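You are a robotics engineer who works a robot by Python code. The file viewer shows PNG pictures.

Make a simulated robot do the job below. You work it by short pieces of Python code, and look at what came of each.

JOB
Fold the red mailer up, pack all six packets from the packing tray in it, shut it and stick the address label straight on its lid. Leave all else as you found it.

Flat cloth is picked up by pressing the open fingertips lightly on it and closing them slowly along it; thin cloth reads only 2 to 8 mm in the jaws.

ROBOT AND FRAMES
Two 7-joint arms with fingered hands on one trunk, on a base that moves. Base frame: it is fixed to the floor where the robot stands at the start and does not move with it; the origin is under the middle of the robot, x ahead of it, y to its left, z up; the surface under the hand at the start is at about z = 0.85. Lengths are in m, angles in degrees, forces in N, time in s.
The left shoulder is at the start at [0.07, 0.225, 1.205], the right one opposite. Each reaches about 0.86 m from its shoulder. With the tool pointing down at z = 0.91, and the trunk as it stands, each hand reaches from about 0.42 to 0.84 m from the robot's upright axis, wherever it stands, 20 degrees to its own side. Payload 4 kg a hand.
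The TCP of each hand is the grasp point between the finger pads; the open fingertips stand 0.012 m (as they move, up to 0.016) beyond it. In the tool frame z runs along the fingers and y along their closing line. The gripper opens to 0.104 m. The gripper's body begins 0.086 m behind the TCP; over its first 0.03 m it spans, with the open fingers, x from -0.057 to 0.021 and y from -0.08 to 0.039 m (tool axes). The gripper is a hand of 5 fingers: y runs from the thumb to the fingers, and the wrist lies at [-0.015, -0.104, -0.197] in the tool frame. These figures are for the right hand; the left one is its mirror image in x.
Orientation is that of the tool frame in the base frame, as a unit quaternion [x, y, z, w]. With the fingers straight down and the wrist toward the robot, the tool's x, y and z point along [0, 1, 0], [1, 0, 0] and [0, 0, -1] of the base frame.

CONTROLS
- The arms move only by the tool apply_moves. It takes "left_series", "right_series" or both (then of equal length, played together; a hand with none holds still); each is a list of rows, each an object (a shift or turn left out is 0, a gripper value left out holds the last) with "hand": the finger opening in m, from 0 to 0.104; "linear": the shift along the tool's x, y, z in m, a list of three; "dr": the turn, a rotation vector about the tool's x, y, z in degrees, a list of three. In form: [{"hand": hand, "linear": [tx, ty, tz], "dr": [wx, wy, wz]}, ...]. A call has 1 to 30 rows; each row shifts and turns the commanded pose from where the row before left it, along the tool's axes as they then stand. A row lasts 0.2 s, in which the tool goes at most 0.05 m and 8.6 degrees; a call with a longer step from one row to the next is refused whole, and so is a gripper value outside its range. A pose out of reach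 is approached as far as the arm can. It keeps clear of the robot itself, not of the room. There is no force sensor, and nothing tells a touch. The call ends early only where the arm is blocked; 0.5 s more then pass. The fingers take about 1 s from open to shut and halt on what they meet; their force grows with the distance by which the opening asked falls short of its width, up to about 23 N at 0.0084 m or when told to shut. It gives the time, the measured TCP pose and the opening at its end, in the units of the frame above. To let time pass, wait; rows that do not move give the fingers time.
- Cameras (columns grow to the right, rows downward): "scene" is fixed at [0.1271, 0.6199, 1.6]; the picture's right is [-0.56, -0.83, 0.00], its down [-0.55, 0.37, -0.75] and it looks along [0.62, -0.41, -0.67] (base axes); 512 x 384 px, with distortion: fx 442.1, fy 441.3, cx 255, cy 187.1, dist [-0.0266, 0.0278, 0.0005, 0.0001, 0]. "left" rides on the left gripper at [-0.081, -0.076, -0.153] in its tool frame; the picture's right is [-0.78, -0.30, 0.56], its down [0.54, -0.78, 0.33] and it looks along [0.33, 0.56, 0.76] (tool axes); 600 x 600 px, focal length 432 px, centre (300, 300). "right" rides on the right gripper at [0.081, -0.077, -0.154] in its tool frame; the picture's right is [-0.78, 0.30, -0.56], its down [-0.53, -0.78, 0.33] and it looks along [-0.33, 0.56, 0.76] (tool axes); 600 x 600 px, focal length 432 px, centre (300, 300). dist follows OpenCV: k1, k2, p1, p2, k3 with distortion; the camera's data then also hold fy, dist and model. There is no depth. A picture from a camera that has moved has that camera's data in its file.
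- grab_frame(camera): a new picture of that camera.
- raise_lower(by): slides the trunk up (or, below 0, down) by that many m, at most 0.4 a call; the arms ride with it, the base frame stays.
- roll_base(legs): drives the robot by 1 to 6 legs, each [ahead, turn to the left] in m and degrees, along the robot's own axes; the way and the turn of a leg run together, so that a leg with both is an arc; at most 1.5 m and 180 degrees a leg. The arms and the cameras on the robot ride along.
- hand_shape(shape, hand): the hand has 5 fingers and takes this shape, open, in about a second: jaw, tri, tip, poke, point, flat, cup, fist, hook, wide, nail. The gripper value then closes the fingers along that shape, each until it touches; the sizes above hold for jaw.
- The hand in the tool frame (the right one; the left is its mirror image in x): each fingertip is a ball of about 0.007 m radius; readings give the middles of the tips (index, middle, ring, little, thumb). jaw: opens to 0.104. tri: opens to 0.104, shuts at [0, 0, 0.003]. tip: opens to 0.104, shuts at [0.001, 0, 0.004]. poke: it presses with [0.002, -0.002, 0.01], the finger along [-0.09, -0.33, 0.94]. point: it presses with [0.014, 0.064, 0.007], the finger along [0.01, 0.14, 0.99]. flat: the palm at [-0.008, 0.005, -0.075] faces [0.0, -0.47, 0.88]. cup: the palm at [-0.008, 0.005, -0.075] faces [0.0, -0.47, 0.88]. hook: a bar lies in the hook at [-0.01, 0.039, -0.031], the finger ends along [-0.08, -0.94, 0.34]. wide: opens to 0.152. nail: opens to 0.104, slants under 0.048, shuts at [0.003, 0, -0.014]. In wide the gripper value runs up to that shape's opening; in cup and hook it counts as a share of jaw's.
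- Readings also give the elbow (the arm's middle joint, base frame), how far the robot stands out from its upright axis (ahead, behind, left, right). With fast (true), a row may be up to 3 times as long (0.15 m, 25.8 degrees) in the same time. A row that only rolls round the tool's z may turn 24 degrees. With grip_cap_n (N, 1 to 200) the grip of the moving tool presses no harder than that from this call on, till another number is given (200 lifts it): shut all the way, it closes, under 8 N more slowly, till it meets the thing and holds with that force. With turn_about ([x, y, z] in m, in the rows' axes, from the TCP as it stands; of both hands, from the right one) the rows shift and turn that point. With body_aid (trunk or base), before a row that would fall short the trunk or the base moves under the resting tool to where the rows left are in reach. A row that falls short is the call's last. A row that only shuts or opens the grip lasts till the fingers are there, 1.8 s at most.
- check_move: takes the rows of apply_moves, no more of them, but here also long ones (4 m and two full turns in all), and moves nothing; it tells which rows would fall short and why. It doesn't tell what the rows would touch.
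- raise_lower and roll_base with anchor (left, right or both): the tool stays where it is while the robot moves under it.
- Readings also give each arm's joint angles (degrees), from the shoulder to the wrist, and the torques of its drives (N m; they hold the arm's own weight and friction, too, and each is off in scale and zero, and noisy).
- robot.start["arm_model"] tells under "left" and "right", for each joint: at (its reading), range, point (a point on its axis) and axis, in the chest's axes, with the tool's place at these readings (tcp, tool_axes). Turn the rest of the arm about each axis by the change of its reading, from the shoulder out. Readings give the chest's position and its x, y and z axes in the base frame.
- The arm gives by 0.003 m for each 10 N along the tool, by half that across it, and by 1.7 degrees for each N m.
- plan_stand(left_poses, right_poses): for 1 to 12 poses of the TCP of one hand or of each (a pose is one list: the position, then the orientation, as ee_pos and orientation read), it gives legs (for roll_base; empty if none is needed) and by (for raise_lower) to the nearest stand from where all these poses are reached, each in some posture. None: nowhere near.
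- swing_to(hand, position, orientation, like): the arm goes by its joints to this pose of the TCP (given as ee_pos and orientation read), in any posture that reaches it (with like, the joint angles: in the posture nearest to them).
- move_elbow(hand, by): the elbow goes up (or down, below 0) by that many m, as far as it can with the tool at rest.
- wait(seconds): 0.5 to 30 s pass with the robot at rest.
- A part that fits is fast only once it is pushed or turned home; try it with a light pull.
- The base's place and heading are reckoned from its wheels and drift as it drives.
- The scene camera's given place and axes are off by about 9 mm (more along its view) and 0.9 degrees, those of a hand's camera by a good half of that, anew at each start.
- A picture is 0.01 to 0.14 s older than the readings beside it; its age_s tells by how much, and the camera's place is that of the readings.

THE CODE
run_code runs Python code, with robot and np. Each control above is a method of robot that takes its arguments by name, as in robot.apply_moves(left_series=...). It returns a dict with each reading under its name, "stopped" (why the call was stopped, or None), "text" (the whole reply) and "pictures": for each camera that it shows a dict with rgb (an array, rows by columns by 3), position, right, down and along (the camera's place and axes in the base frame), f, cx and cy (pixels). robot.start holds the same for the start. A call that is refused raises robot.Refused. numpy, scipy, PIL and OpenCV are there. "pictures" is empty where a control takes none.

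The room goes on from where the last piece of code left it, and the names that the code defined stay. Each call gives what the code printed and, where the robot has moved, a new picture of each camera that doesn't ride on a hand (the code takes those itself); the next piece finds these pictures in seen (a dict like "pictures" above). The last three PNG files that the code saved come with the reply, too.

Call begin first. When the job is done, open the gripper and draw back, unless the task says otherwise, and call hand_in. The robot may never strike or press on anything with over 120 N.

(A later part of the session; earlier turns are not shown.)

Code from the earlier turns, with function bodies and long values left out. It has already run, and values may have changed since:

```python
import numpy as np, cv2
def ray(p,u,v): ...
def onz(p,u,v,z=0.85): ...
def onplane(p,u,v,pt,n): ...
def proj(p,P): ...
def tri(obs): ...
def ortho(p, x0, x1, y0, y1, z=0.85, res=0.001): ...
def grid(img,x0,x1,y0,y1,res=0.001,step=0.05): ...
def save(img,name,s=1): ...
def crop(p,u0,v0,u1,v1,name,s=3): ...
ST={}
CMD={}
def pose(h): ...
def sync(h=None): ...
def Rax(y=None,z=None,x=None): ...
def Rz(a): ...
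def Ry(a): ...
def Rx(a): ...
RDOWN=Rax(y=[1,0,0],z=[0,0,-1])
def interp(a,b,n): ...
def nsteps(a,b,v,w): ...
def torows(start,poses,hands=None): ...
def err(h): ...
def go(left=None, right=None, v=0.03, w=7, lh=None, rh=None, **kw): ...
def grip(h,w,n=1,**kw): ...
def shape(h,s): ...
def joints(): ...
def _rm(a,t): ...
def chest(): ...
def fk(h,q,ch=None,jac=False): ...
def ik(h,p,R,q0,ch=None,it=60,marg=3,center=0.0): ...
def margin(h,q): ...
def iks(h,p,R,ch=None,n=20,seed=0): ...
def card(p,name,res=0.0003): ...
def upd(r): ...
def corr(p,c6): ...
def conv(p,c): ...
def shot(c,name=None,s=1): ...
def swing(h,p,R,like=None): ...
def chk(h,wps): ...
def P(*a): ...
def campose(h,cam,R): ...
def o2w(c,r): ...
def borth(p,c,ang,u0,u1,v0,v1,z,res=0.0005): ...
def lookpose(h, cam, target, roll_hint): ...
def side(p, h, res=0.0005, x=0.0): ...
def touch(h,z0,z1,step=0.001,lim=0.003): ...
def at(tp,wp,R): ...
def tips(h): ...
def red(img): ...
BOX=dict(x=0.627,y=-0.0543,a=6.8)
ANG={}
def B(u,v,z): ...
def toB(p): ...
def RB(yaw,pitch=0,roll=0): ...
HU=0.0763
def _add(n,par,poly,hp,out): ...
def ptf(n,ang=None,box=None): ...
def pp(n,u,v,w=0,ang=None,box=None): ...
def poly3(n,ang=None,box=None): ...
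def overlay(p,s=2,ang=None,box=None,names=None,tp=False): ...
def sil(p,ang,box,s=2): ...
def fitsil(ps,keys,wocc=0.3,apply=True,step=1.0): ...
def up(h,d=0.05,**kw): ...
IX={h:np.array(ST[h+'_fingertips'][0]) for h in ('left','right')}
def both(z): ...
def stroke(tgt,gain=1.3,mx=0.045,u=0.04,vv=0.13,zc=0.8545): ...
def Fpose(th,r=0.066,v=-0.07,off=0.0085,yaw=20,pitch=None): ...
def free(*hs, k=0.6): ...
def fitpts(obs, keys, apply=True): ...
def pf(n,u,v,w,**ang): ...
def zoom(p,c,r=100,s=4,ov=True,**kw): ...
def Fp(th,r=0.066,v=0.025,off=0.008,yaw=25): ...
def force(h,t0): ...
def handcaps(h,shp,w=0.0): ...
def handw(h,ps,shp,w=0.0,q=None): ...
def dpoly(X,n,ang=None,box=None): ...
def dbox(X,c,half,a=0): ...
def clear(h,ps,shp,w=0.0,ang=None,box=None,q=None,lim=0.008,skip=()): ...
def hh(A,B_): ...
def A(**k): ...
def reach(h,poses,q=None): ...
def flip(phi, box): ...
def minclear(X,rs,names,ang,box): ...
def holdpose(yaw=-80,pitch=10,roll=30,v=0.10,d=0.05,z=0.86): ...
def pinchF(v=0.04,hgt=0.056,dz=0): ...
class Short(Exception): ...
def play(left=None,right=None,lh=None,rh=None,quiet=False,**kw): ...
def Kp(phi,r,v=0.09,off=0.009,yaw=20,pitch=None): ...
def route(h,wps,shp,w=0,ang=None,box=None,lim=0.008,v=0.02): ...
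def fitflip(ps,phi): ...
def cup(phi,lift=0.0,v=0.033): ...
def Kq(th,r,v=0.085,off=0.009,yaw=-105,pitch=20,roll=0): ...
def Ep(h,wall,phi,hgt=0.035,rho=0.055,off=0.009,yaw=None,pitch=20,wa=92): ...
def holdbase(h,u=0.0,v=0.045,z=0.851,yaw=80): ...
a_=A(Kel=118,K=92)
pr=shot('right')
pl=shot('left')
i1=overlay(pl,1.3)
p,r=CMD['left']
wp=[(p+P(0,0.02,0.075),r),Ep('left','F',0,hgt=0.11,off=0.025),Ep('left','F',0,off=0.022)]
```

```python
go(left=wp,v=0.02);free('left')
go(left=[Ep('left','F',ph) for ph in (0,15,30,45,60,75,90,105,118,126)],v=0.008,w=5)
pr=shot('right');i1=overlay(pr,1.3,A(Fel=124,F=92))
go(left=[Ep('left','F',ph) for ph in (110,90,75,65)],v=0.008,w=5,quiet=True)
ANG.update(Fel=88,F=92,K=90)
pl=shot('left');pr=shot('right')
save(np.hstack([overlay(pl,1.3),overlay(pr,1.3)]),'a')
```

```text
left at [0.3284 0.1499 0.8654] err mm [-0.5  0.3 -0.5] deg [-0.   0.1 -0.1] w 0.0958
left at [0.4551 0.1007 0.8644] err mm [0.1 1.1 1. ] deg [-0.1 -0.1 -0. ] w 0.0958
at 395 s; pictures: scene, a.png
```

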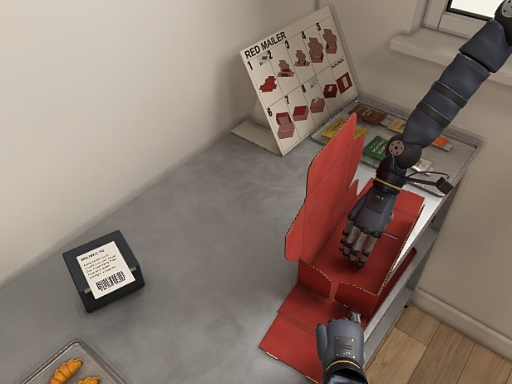

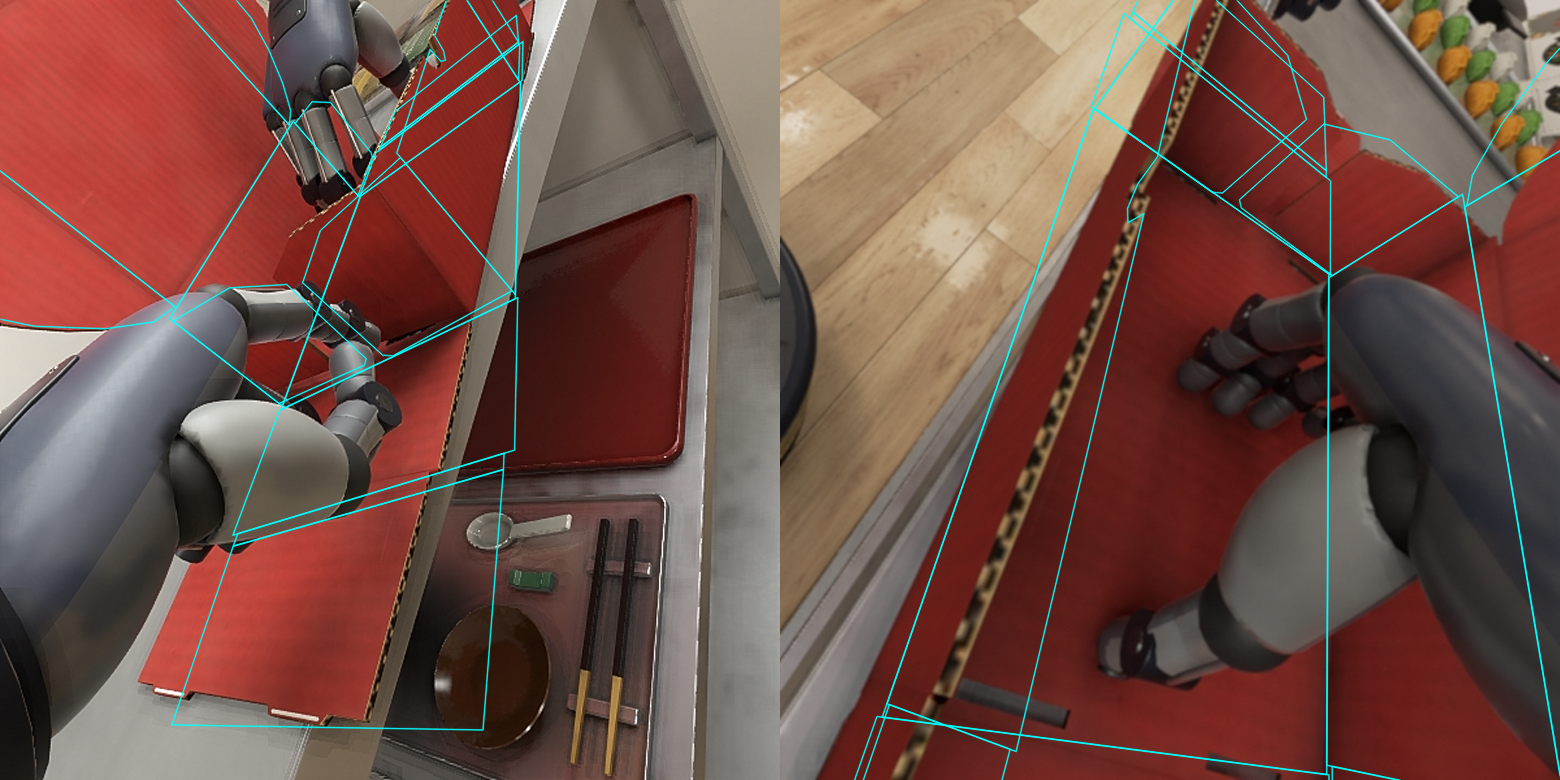

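```python
free('left');p,r=CMD['left']
go(left=[(p+P(0,0.02,0.06),r),(P(0.50,0.33,1.05),Rz(-65)*Ry(-12)*RDOWN)]);free('left')
sc=shot('scene');pl=shot('left');pr=shot('right')
BOX.update(x=0.505,y=-0.045,a=4)
fitsil([sc],['x','y','a','K'],wocc=0.15,step=1.5);fitsil([sc,pl],['x','y','a','K','lid','F'],wocc=0.15)
save(overlay(sc,3)[300:1152,600:1450],'a');save(np.hstack([overlay(pl,1.3),overlay(pr,1.3)]),'b')
```

```text
left at [0.5011 0.3298 1.0494] err mm [ 1.1 -0.2 -0.6] deg [ 0.  -0.1  0. ] w 0.0958
fit {'x': 0.5072, 'y': -0.0483, 'a': 5.8493, 'K': 88.1373} 3708
fit {'x': 0.5061, 'y': -0.0468, 'a': 5.4504, 'K': 87.7659, 'lid': -0.7906, 'F': 101.6902} 6869
at 398 s; pictures: scene, a.png, b.png
```

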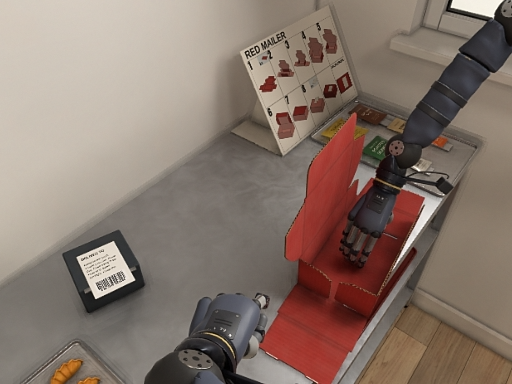

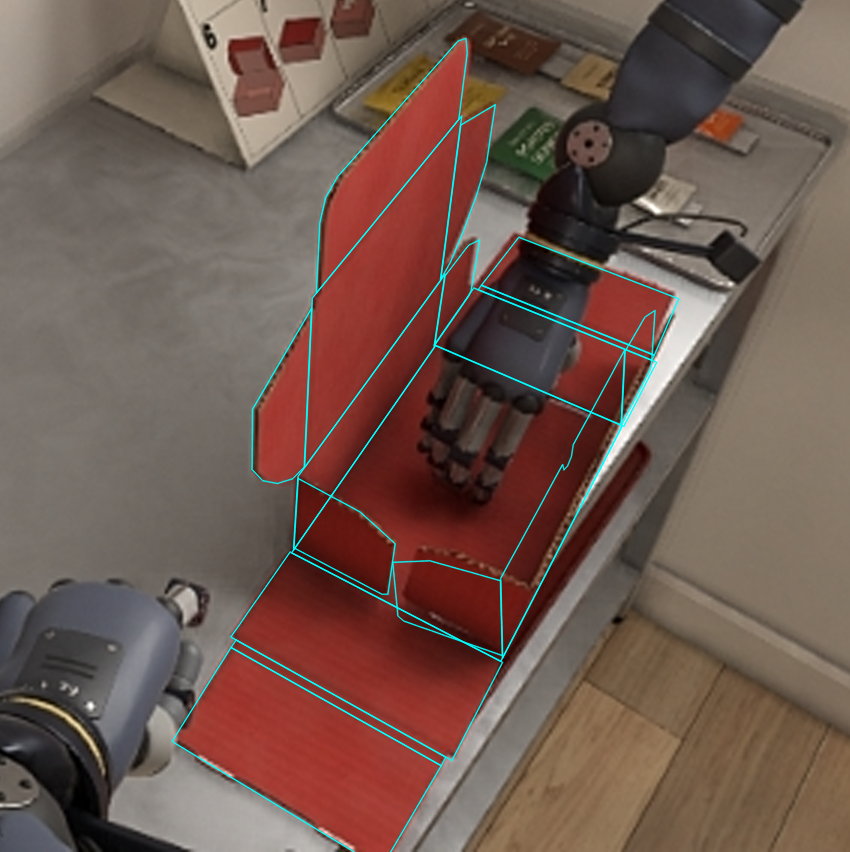

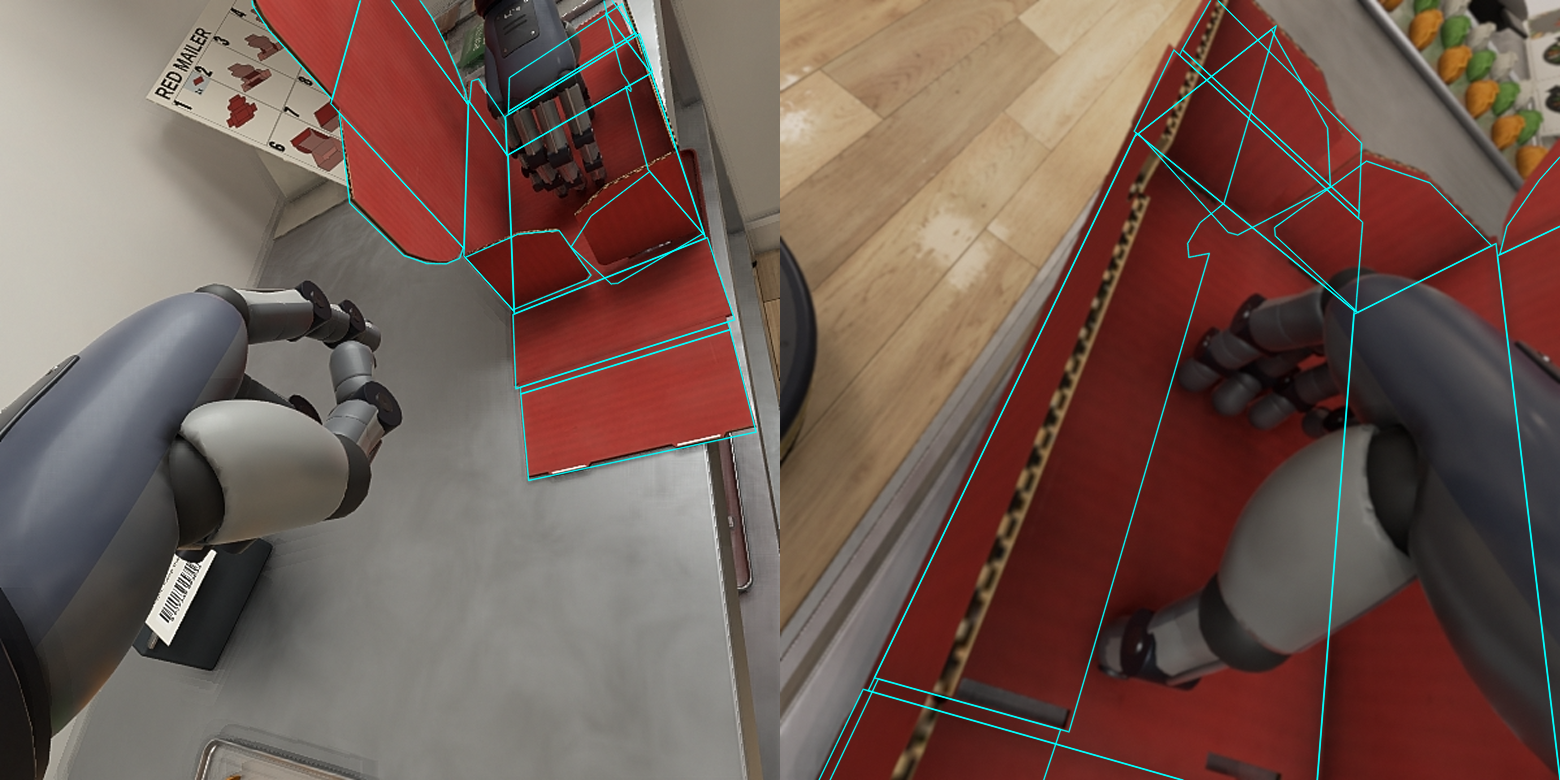

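```python
k=1.3
fitpts([(pl,'F',-0.1538,0.1152,673/k,153/k),(pl,'Fel',-0.1357,0.187,577/k,218/k),(pl,'Fel',-0.080,0.185,597/k,263/k),(pr,'F',-0.1538,-0.01,360/k,203/k),(pl,'Kel',0.1365,0.187,560/k,231/k),(pl,'Kel',0.08,0.185,589/k,277/k)],['F','Fel','Kel'])
save(np.hstack([zoom(pl,(460,170),110,4),zoom(pr,(370,130),110,4)]),'a')
```

```text
fit {'F': 86.5581, 'Fel': 91.9431, 'Kel': 87.4366} res [ 5.3 -1.4  0.4 -2.   5.7  1.3  4.9 -3.  -1.2 -0.4 -0.1  0.5]
zoom origin 350 60 scale 4
zoom origin 260 20 scale 4
at 398 s; pictures: a.png
```

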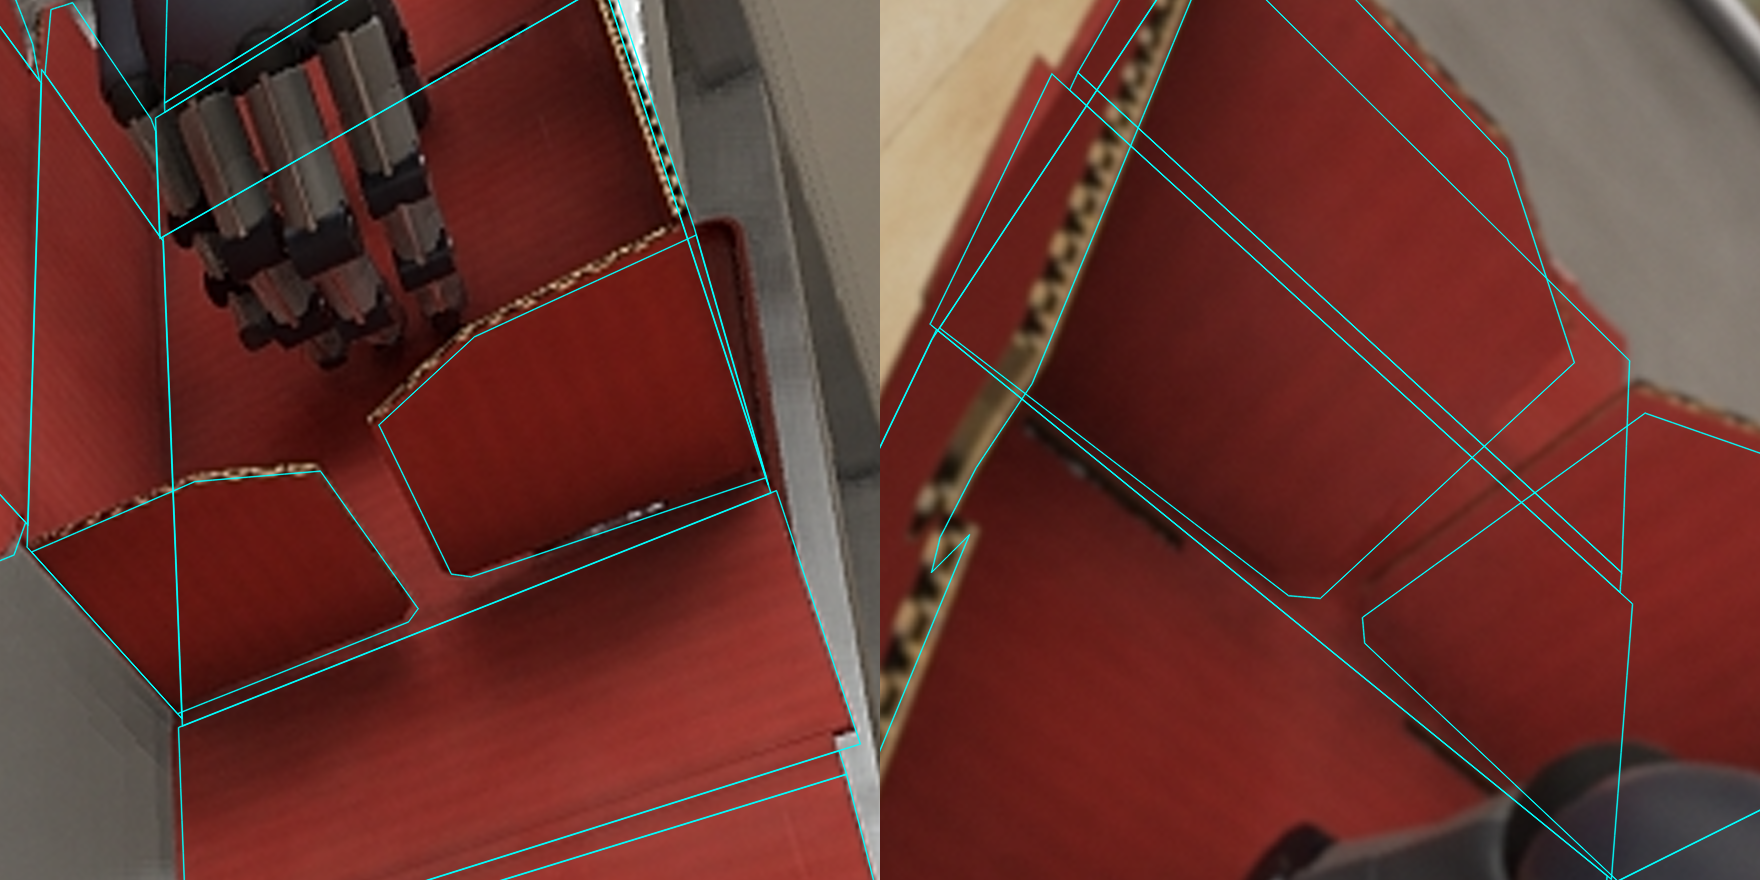

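```python
ANG.update(F=88);BOX['x']+=0.0012
up('right',0.02,v=0.006,quiet=True);free('right');up('right',0.10,quiet=True)
go(right=(P(0.50,-0.30,1.02),Rz(75)*Ry(-12)*RDOWN));free('right')
shape('right','point');shape('left','jaw');grip('left',0.09)
sc=shot('scene');fitsil([sc],['x','y','a','K'],wocc=0.15)
hb=holdbase('left',u=-0.012,v=0.02,yaw=85)
wp=[holdbase('left',u=-0.012,v=0.02,yaw=85,z=0.98),holdbase('left',u=-0.012,v=0.02,yaw=85,z=0.872)]
route('left',wp,'jaw',0.09)
for wall in 'KF':
    for ph in (0,60,126):
        ps=Ep('right',wall,ph,wa=89)
        print(wall,ph,clear('right',ps,'point',0,A(**{wall+'er':ph}),lim=0.006),hh(handw('right',ps,'point'),handw('left',hb,'jaw',0.09)),'|',clear('left',holdbase('left',u=-0.012,v=0.02,yaw=85,z=0.865),'jaw',0.09,A(**{wall+'er':ph}),skip=('indextip','middletip','ringtip','thumbtip')))
wr=[Ep('right','K',0,hgt=0.05,rho=0.12,off=0.0,wa=89,yaw=90),Ep('right','K',0,hgt=0.04,rho=0.10,off=0.022,wa=89),Ep('right','K',0,off=0.02,wa=89)]
route('right',wr,'point');print(chk('right',wr+[Ep('right','K',ph) for ph in (0,30,60,90,126)]));joints()
```

```text
right at [ 0.5013 -0.2987  1.02  ] err mm [1.3 1.3 0. ] deg [-0.1 -0.   0.2] w 0.0785
left width 0.0892 None
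fit {'x': 0.5068, 'y': -0.0485, 'a': 5.8474, 'K': 87.9852} 3340
left every row is in reach
K 0 index/Ker:-2 indextip/Ker:0 indextip~little:132 | 
K 60 indextip/Ker:0 index/Ker:0 indextip~middle:94 | 
K 126 indextip/Ker:0 index/Ker:1 indextip~middle:36 | 
F 0 index/Fer:-2 indextip/Fer:-1 indextip~index:138 | 
F 60 indextip/Fer:-1 index/Fer:0 indextip~middle:97 | 
F 126 indextip/Fer:0 index/Fer:1 indextip~middle:39 | 
right right hand would fall short: row 1, 2, 3 (row 1: the arm is stretched; short by 0.033 m and 4.0 degrees; the last pose is in reach with the trunk moved by -0.2 m; with body_aid the robot looks for a place from which the rows are in reach)
right hand would fall short: row 1, 2, 3, 4, 5 (row 1: the arm is stretched; short by 0.033 m and 4.0 degrees; another posture of the arm reaches the last pose; with body_aid the robot looks for a place from which the rows are in reach)
L [110.1, 80.7, -134.6, 103.0, -37.5, 39.5, 100.2] elb [0.1848 0.5493 1.3523]
R [97.7, 74.8, -126.9, 99.3, -32.9, 42.0, 89.6] elb [ 0.2258 -0.5401  1.3443]
at 407 s; pictures: scene
```

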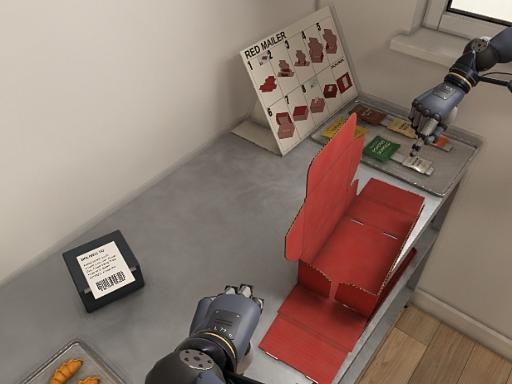

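```python
r=upd(robot.raise_lower(by=-0.10,anchor='both'));print(r['stopped']);upd(robot.wait(seconds=0.5));print(err('left'),err('right'));sync()
def Ep(h,wall,phi,hgt=0.035,rho=0.055,off=0.009,yaw=None,pitch=20,wa=89):
    s=1 if h=='left' else -1;n=wall+'e'+h[0];sg=-1 if wall=='F' else 1
    if yaw is None: yaw=np.interp(phi,[0,60,120],[50,70,85] if wall=='F' else [88,72,52])
    return at(IX[h],pf(n,sg*(HU+hgt),s*(0.1152+rho),-off,**{n:phi,wall:wa}),RB(-s*yaw,pitch))
wr=[Ep('right','K',0,hgt=0.05,rho=0.12,off=0.0,yaw=80),Ep('right','K',0,hgt=0.04,rho=0.10,off=0.024),Ep('right','K',0,off=0.022)]
route('right',wr,'point');print(chk('right',wr+[Ep('right','K',ph) for ph in (0,30,60,90,126)]));joints()
for ph in (0,30,60,126): print(ph,clear('right',Ep('right','K',ph),'point',0,A(Ker=ph),lim=0.006))
route('left',wp,'jaw',0.09)
```

```text
None
(array([ 0.0014, -0.0009,  0.0001]), array([0.0088, 0.009 , 0.0217])) (array([-0.0003, -0.0006, -0.0013]), array([-0.0387,  0.0026,  0.0049]))
right right hand would fall short: row 2 (row 2: the arm is stretched; short by 0.008 m and 2.0 degrees; another posture of the arm reaches the last pose; with body_aid the robot looks for a place from which the rows are in reach)
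right hand would fall short: row 2 (row 2: the arm is stretched; short by 0.008 m and 2.0 degrees; another posture of the arm reaches the last pose; with body_aid the robot looks for a place from which the rows are in reach)
L [120.3, 85.5, -126.7, 106.9, -47.6, 52.4, 118.2] elb [0.1578 0.5521 1.2571]
R [109.0, 80.4, -121.4, 104.8, -42.3, 52.5, 106.8] elb [ 0.1947 -0.546   1.2609]
0 index/Ker:-2 indextip/Ker:0
30 index/Ker:-1 indextip/Ker:0
60 index/Ker:0 indextip/Ker:0
126 indextip/Ker:0 index/Ker:1
left every row is in reach
at 409 s; pictures: scene
```

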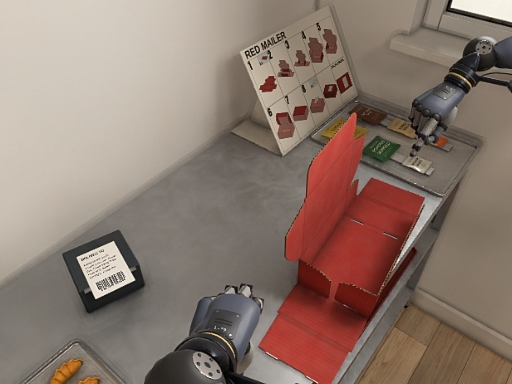

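```python
wr=[Ep('right','K',0,hgt=0.05,rho=0.10,off=0.0,yaw=72),Ep('right','K',0,hgt=0.04,rho=0.085,off=0.02,yaw=78),Ep('right','K',0,off=0.019,yaw=82)]
route('right',wr,'point')
go(left=wp,v=0.02);free('left',k=0.8);t0=ST['left_joint torques']
go(left=holdbase('left',u=-0.012,v=0.02,yaw=85,z=0.851),v=0.005);print(force('left',t0))
go(right=wr,v=0.02);free('right',k=0.8)
go(right=[Ep('right','K',ph) for ph in (0,15,30,45,60,75,90,105,118,125)],v=0.008,w=5)
pl=shot('left');i1=overlay(pl,1.3,A(Ker=124))
go(right=[Ep('right','K',ph) for ph in (110,90,75,65)],v=0.008,w=5,quiet=True)
ANG.update(Ker=88)
pl=shot('left');pr=shot('right')
save(np.hstack([overlay(pl,1.3),overlay(pr,1.3)]),'a');joints()
```

```text
seg 2 [ 0.632 -0.283  0.866] index/Ker:8
  seg 2 [ 0.632 -0.268  0.863] index/Ker:7
right every row is in reach
left at [ 0.4922 -0.0291  0.8723] err mm [-0.6  0.7  0.3] deg [0.1 0.1 0.2] w 0.0893
left at [ 0.4931 -0.0328  0.8632] err mm [ 0.2 -3.  12.2] deg [ 0.3 -0.2  0.1] w 0.0891
[-1.5849 -2.258  21.8673]
right at [ 0.6316 -0.2671  0.8646] err mm [-0.   1.   1.4] deg [-0.  -0.1 -0. ] w 0.0
right at [ 0.5218 -0.1947  0.8646] err mm [-1.2 -0.3  0.2] deg [ 0.2 -0.1 -0. ] w 0.0
L [103.9, 7.1, -145.4, 100.8, -44.2, -3.2, 144.9] elb [0.4422 0.2583 1.3095]
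R [78.2, 60.2, -116.3, 82.3, -12.2, 42.5, 69.6] elb [ 0.296  -0.5029  1.2009]
at 428 s; pictures: scene, a.png
```

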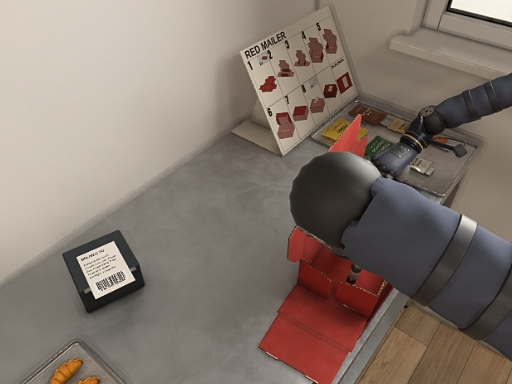

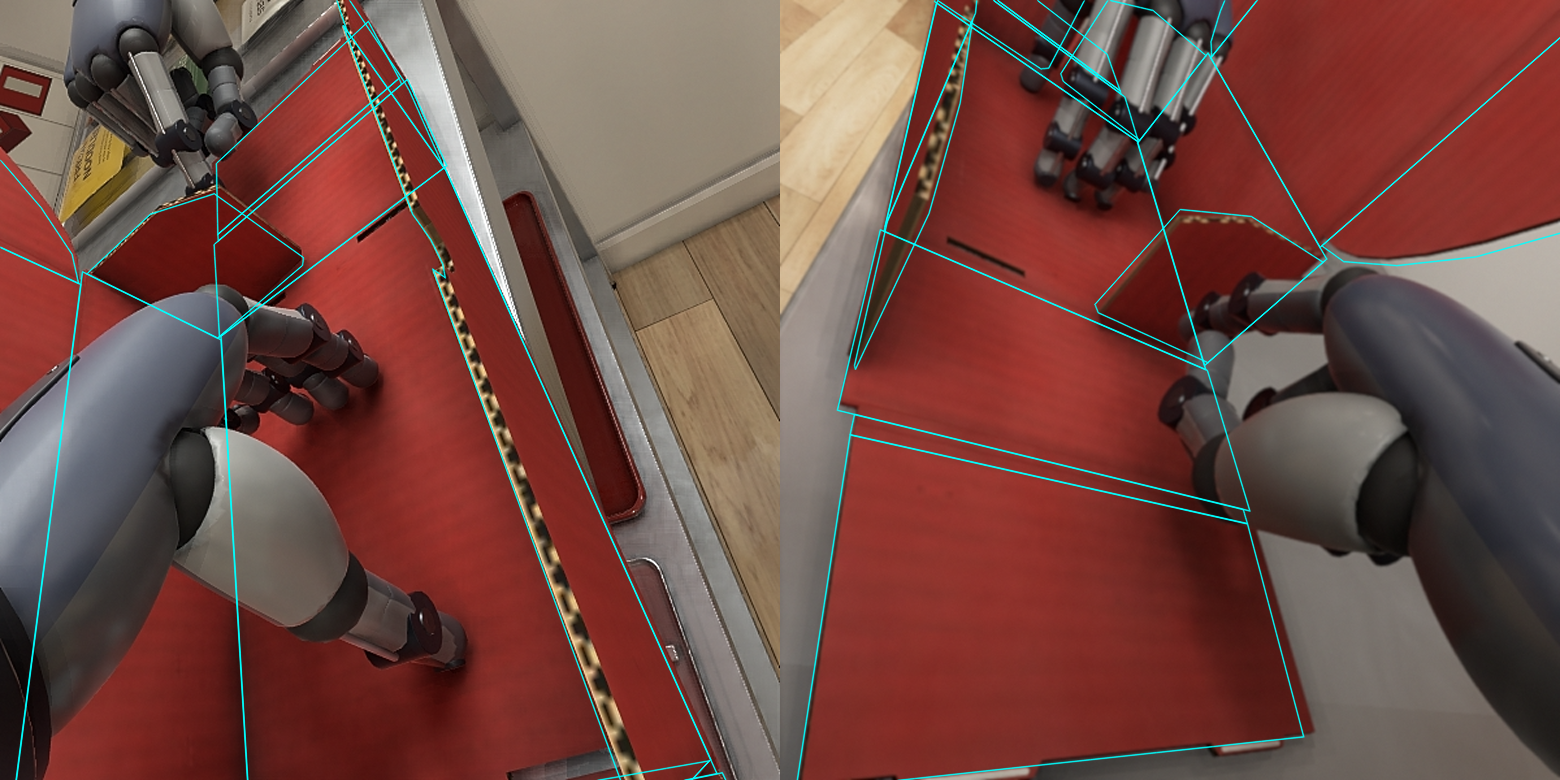

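```python
free('right');p,r=CMD['right']
wp=[(p+P(0,-0.02,0.075),r),Ep('right','F',0,hgt=0.11,off=0.025),Ep('right','F',0,off=0.022)]
route('right',wp,'point');print(chk('right',wp+[Ep('right','F',ph) for ph in (0,30,60,90,126)]))
go(right=wp,v=0.02);free('right')
go(right=[Ep('right','F',ph,hgt=0.028) for ph in (0,10,20)],v=0.006,w=5);print(ST['right_fingertips'][0])
pl=shot('left');pr=shot('right');a_=A(Fer=18,F=90)
save(np.hstack([overlay(pl,1.3,a_),overlay(pr,1.3,a_)]),'a');joints()
```

```text
right every row is in reach
every row is in reach
right at [ 0.405  -0.2857  0.8639] err mm [ 0.9 -0.5  0.7] deg [-0.2 -0.5  0.3] w 0.0
right at [ 0.4416 -0.2855  0.857 ] err mm [-1.6 -1.7  0.3] deg [0.  0.1 0. ] w 0.0
[0.014, 0.0629, -0.0002]
L [104.8, 7.2, -145.1, 101.2, -44.0, -2.5, 145.1] elb [0.4427 0.2568 1.3056]
R [88.2, 80.9, -134.3, 107.8, -2.8, 24.2, 57.2] elb [ 0.1876 -0.5483  1.2239]
at 435 s; pictures: scene, a.png
```

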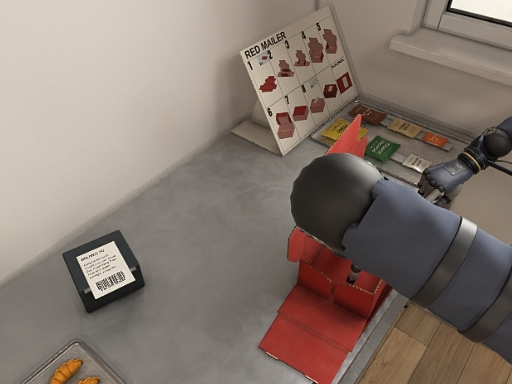

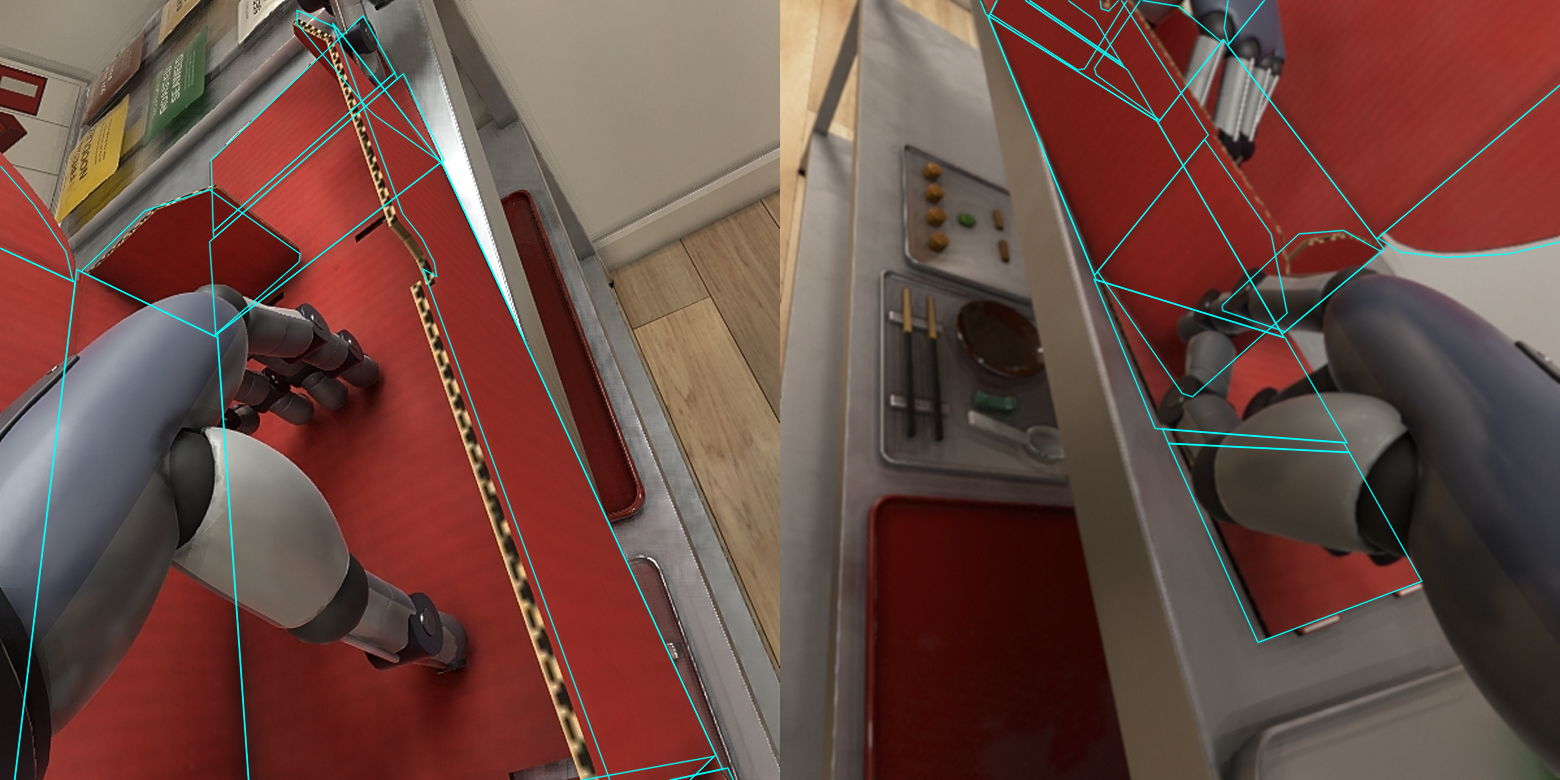

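```python
go(right=[Ep('right','F',ph,hgt=0.032,wa=91) for ph in (30,45,60,75,90,105,116,123)],v=0.008,w=5)
go(right=[Ep('right','F',ph,wa=91) for ph in (110,90,75,65)],v=0.008,w=5,quiet=True)
ANG.update(Fer=88,F=90);free('right')
pl=shot('left');pr=shot('right')
save(np.hstack([overlay(pl,1.3),overlay(pr,1.3)]),'a')
```

```text
right at [ 0.5066 -0.2029  0.8606] err mm [-0.3 -0.2  0.9] deg [ 0.1 -0.2 -0.1] w 0.0
at 442 s; pictures: scene, a.png
```

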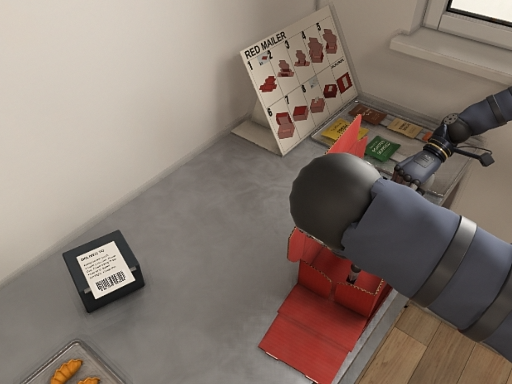

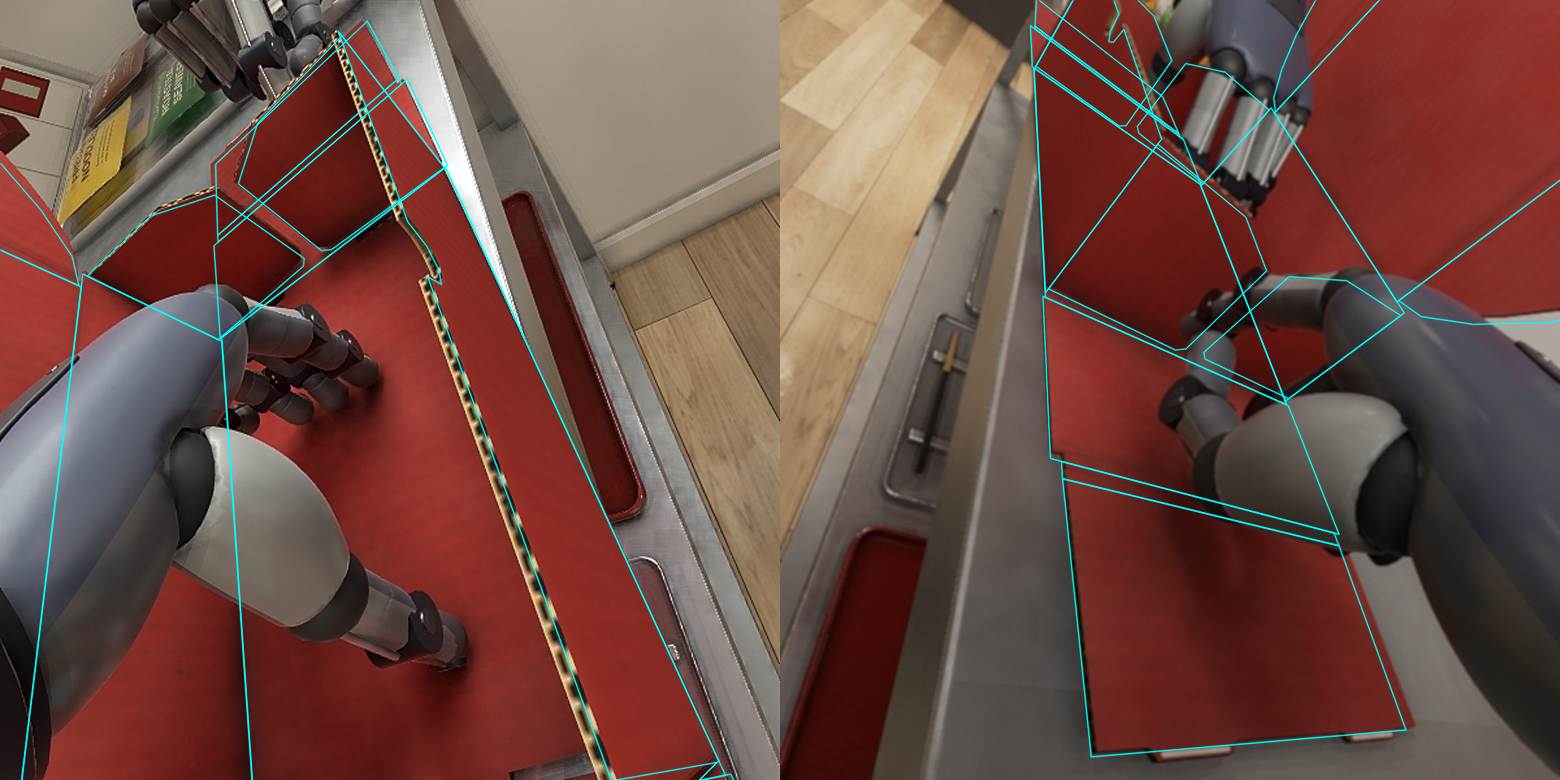

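```python
p,r=CMD['right'];go(right=[(p+P(0,-0.03,0.03),r),(P(0.47,-0.36,0.98),Rz(35)*Ry(-30)*RDOWN)]);free('right')
go(left=holdbase('left',u=-0.012,v=0.02,yaw=85,z=0.872),v=0.005);free('left')
def hookF(x,y,a,gap=0.0):
    R=Rz(a)*Ry(9)*Rz(-93)*RDOWN
    return (P(x,y,0.872)+Rz(a).apply([-HU+0.0125+gap,0.015,0]),R)
h0=hookF(BOX['x'],BOX['y'],BOX['a'],0.006);h1=hookF(0.483,-0.04,0.0)
print(clear('left',hookF(BOX['x'],BOX['y'],BOX['a']),'jaw',0.09,lim=0.004));print(chk('left',[h0,h1]))
```

```text
right at [ 0.4695 -0.3606  0.9802] err mm [-0.5 -0.6  0.2] deg [-0.1  0.2 -0.1] w 0.096
left at [ 0.4915 -0.0304  0.8724] err mm [-1.3 -0.6  0.4] deg [ 0.1  0.1 -0.3] w 0.0899
index/F:-5 indextip/F:-5 thumb/F:1
every row is in reach
at 446 s; pictures: scene
```

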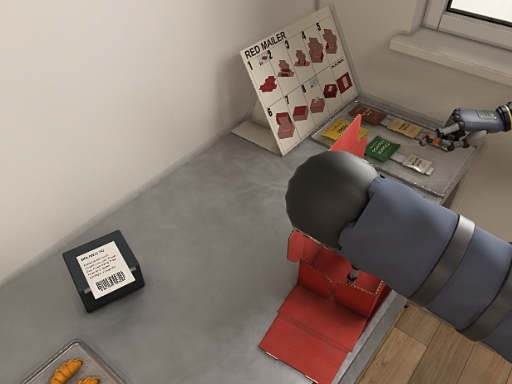

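```python
def hookF(x,y,a,gap=0.0):
    R=Rz(a)*Ry(9)*Rz(-87)*RDOWN
    return (P(x,y,0.872)+Rz(a).apply([-HU+0.013+gap,0.015,0]),R)
h0=hookF(BOX['x'],BOX['y'],BOX['a'],0.006);h1=hookF(0.483,-0.043,0.0)
print(clear('left',hookF(BOX['x'],BOX['y'],BOX['a']),'jaw',0.09,lim=0.004))
go(left=h0,v=0.012);go(left=h1,v=0.004,w=1)
BOX.update(x=0.483,y=-0.047,a=0)
go(left=holdbase('left',u=-0.015,v=0.02,yaw=87,z=0.875),v=0.012);free('left')
pl=shot('left');sc=shot('scene');pr=shot('right')
fitsil([sc],['x','y','a'],wocc=0.05,step=1.5)
save(np.hstack([overlay(pl,1.3),overlay(pr,1.3)]),'a');save(overlay(sc,3)[300:1152,600:1450],'b');joints()
```

```text
thumb/F:-2 index/F:1 indextip/F:1 thumbtip/F:2
left at [ 0.4479 -0.038   0.8722] err mm [-0.4  1.4  0.2] deg [ 0.   0.1 -0.2] w 0.0885
left at [ 0.4188 -0.0264  0.8728] err mm [-0.9  1.6  0.8] deg [ 0.2 -0.2  0.1] w 0.0894
left at [ 0.4678 -0.027   0.875 ] err mm [-0.2 -0.   0. ] deg [ 0.1 -0.2 -0.1] w 0.0886
fit {'x': 0.48, 'y': -0.0451, 'a': -0.1381} 3466
L [103.8, 11.8, -141.5, 104.8, -45.2, 2.1, 136.7] elb [0.4384 0.2841 1.3076]
R [87.5, 104.7, -116.9, 119.2, -9.0, 15.7, 77.2] elb [ 0.0554 -0.5479  1.2369]
at 450 s; pictures: scene, a.png, b.png
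```

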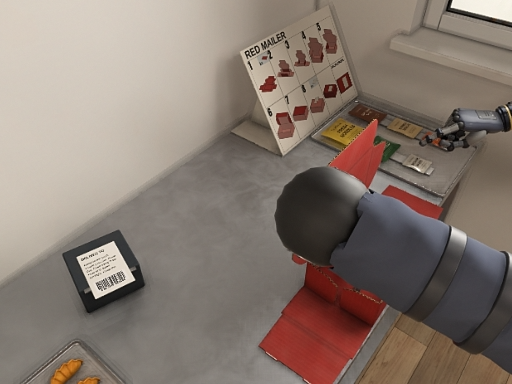

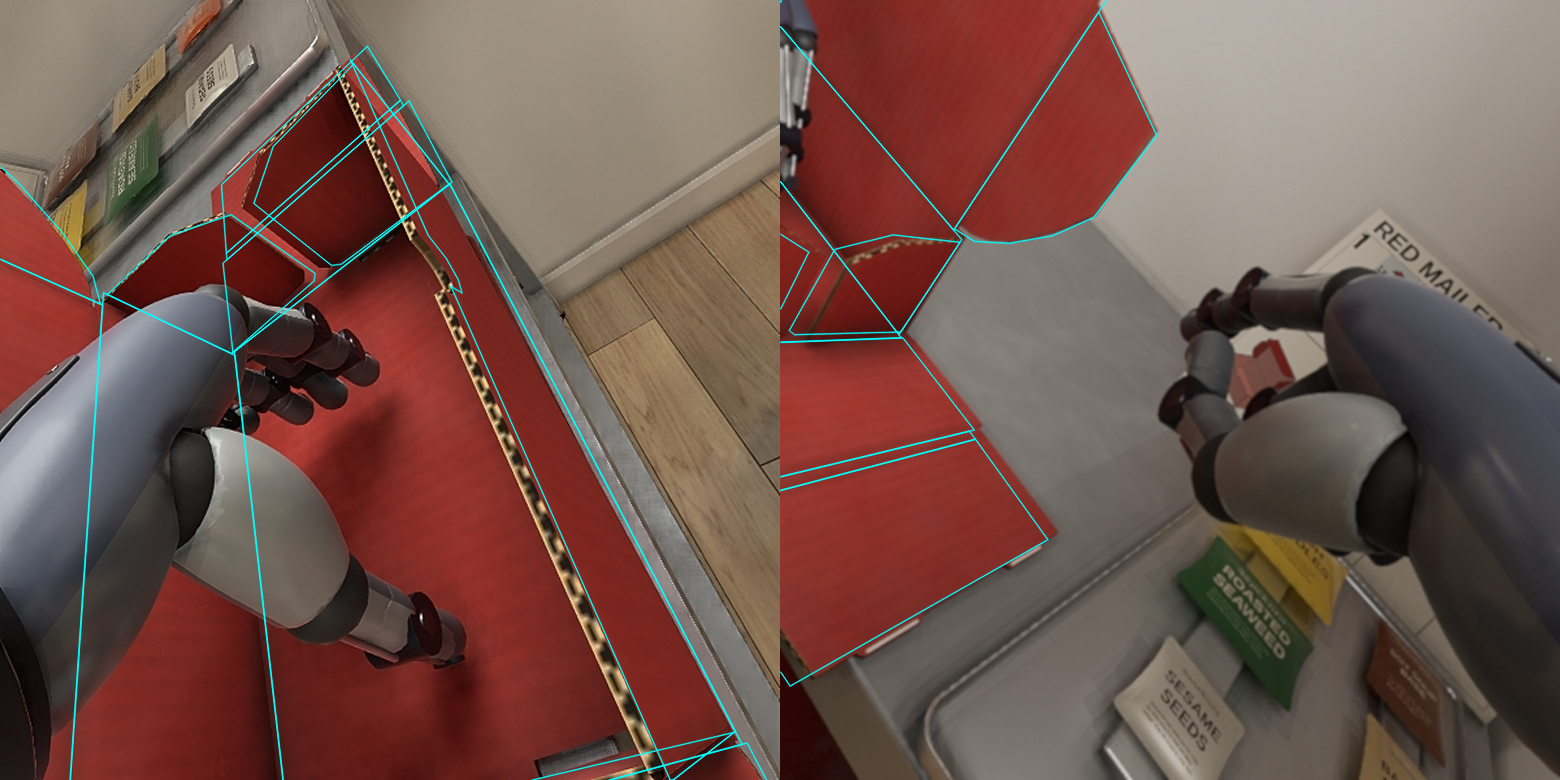

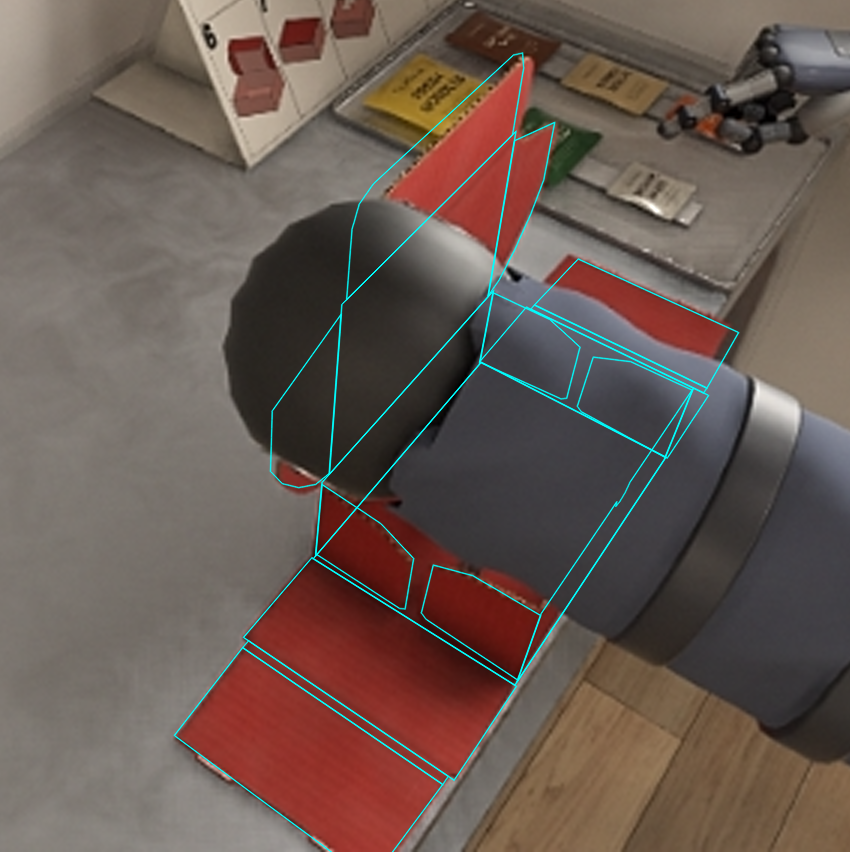

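```python
r=upd(robot.move_elbow(hand='left',by=-0.15));print(r['stopped'],err('left'));joints()
pl=shot('left');sc=shot('scene');pr=shot('right')
ANG['K']=91
fitsil([sc,pr],['x','y','a','K','lid'],wocc=0.05,step=1)
save(np.hstack([overlay(pl,1.3),overlay(pr,1.3)]),'a');save(overlay(sc,3)[300:1152,600:1450],'b')
```

```text
None (array([-0.0003,  0.0003,  0.    ]), array([ 0.052 , -0.1347, -0.0565]))
L [74.7, 29.4, -103.1, 104.8, -100.9, 36.1, 167.4] elb [0.4042 0.3733 1.1585]
R [87.5, 104.6, -116.9, 119.1, -8.9, 15.7, 77.1] elb [ 0.056  -0.5464  1.2366]
fit {'x': 0.4844, 'y': -0.0501, 'a': 0.5991, 'K': 89.6772, 'lid': -0.4696} 11421
at 452 s; pictures: scene, a.png, b.png
```

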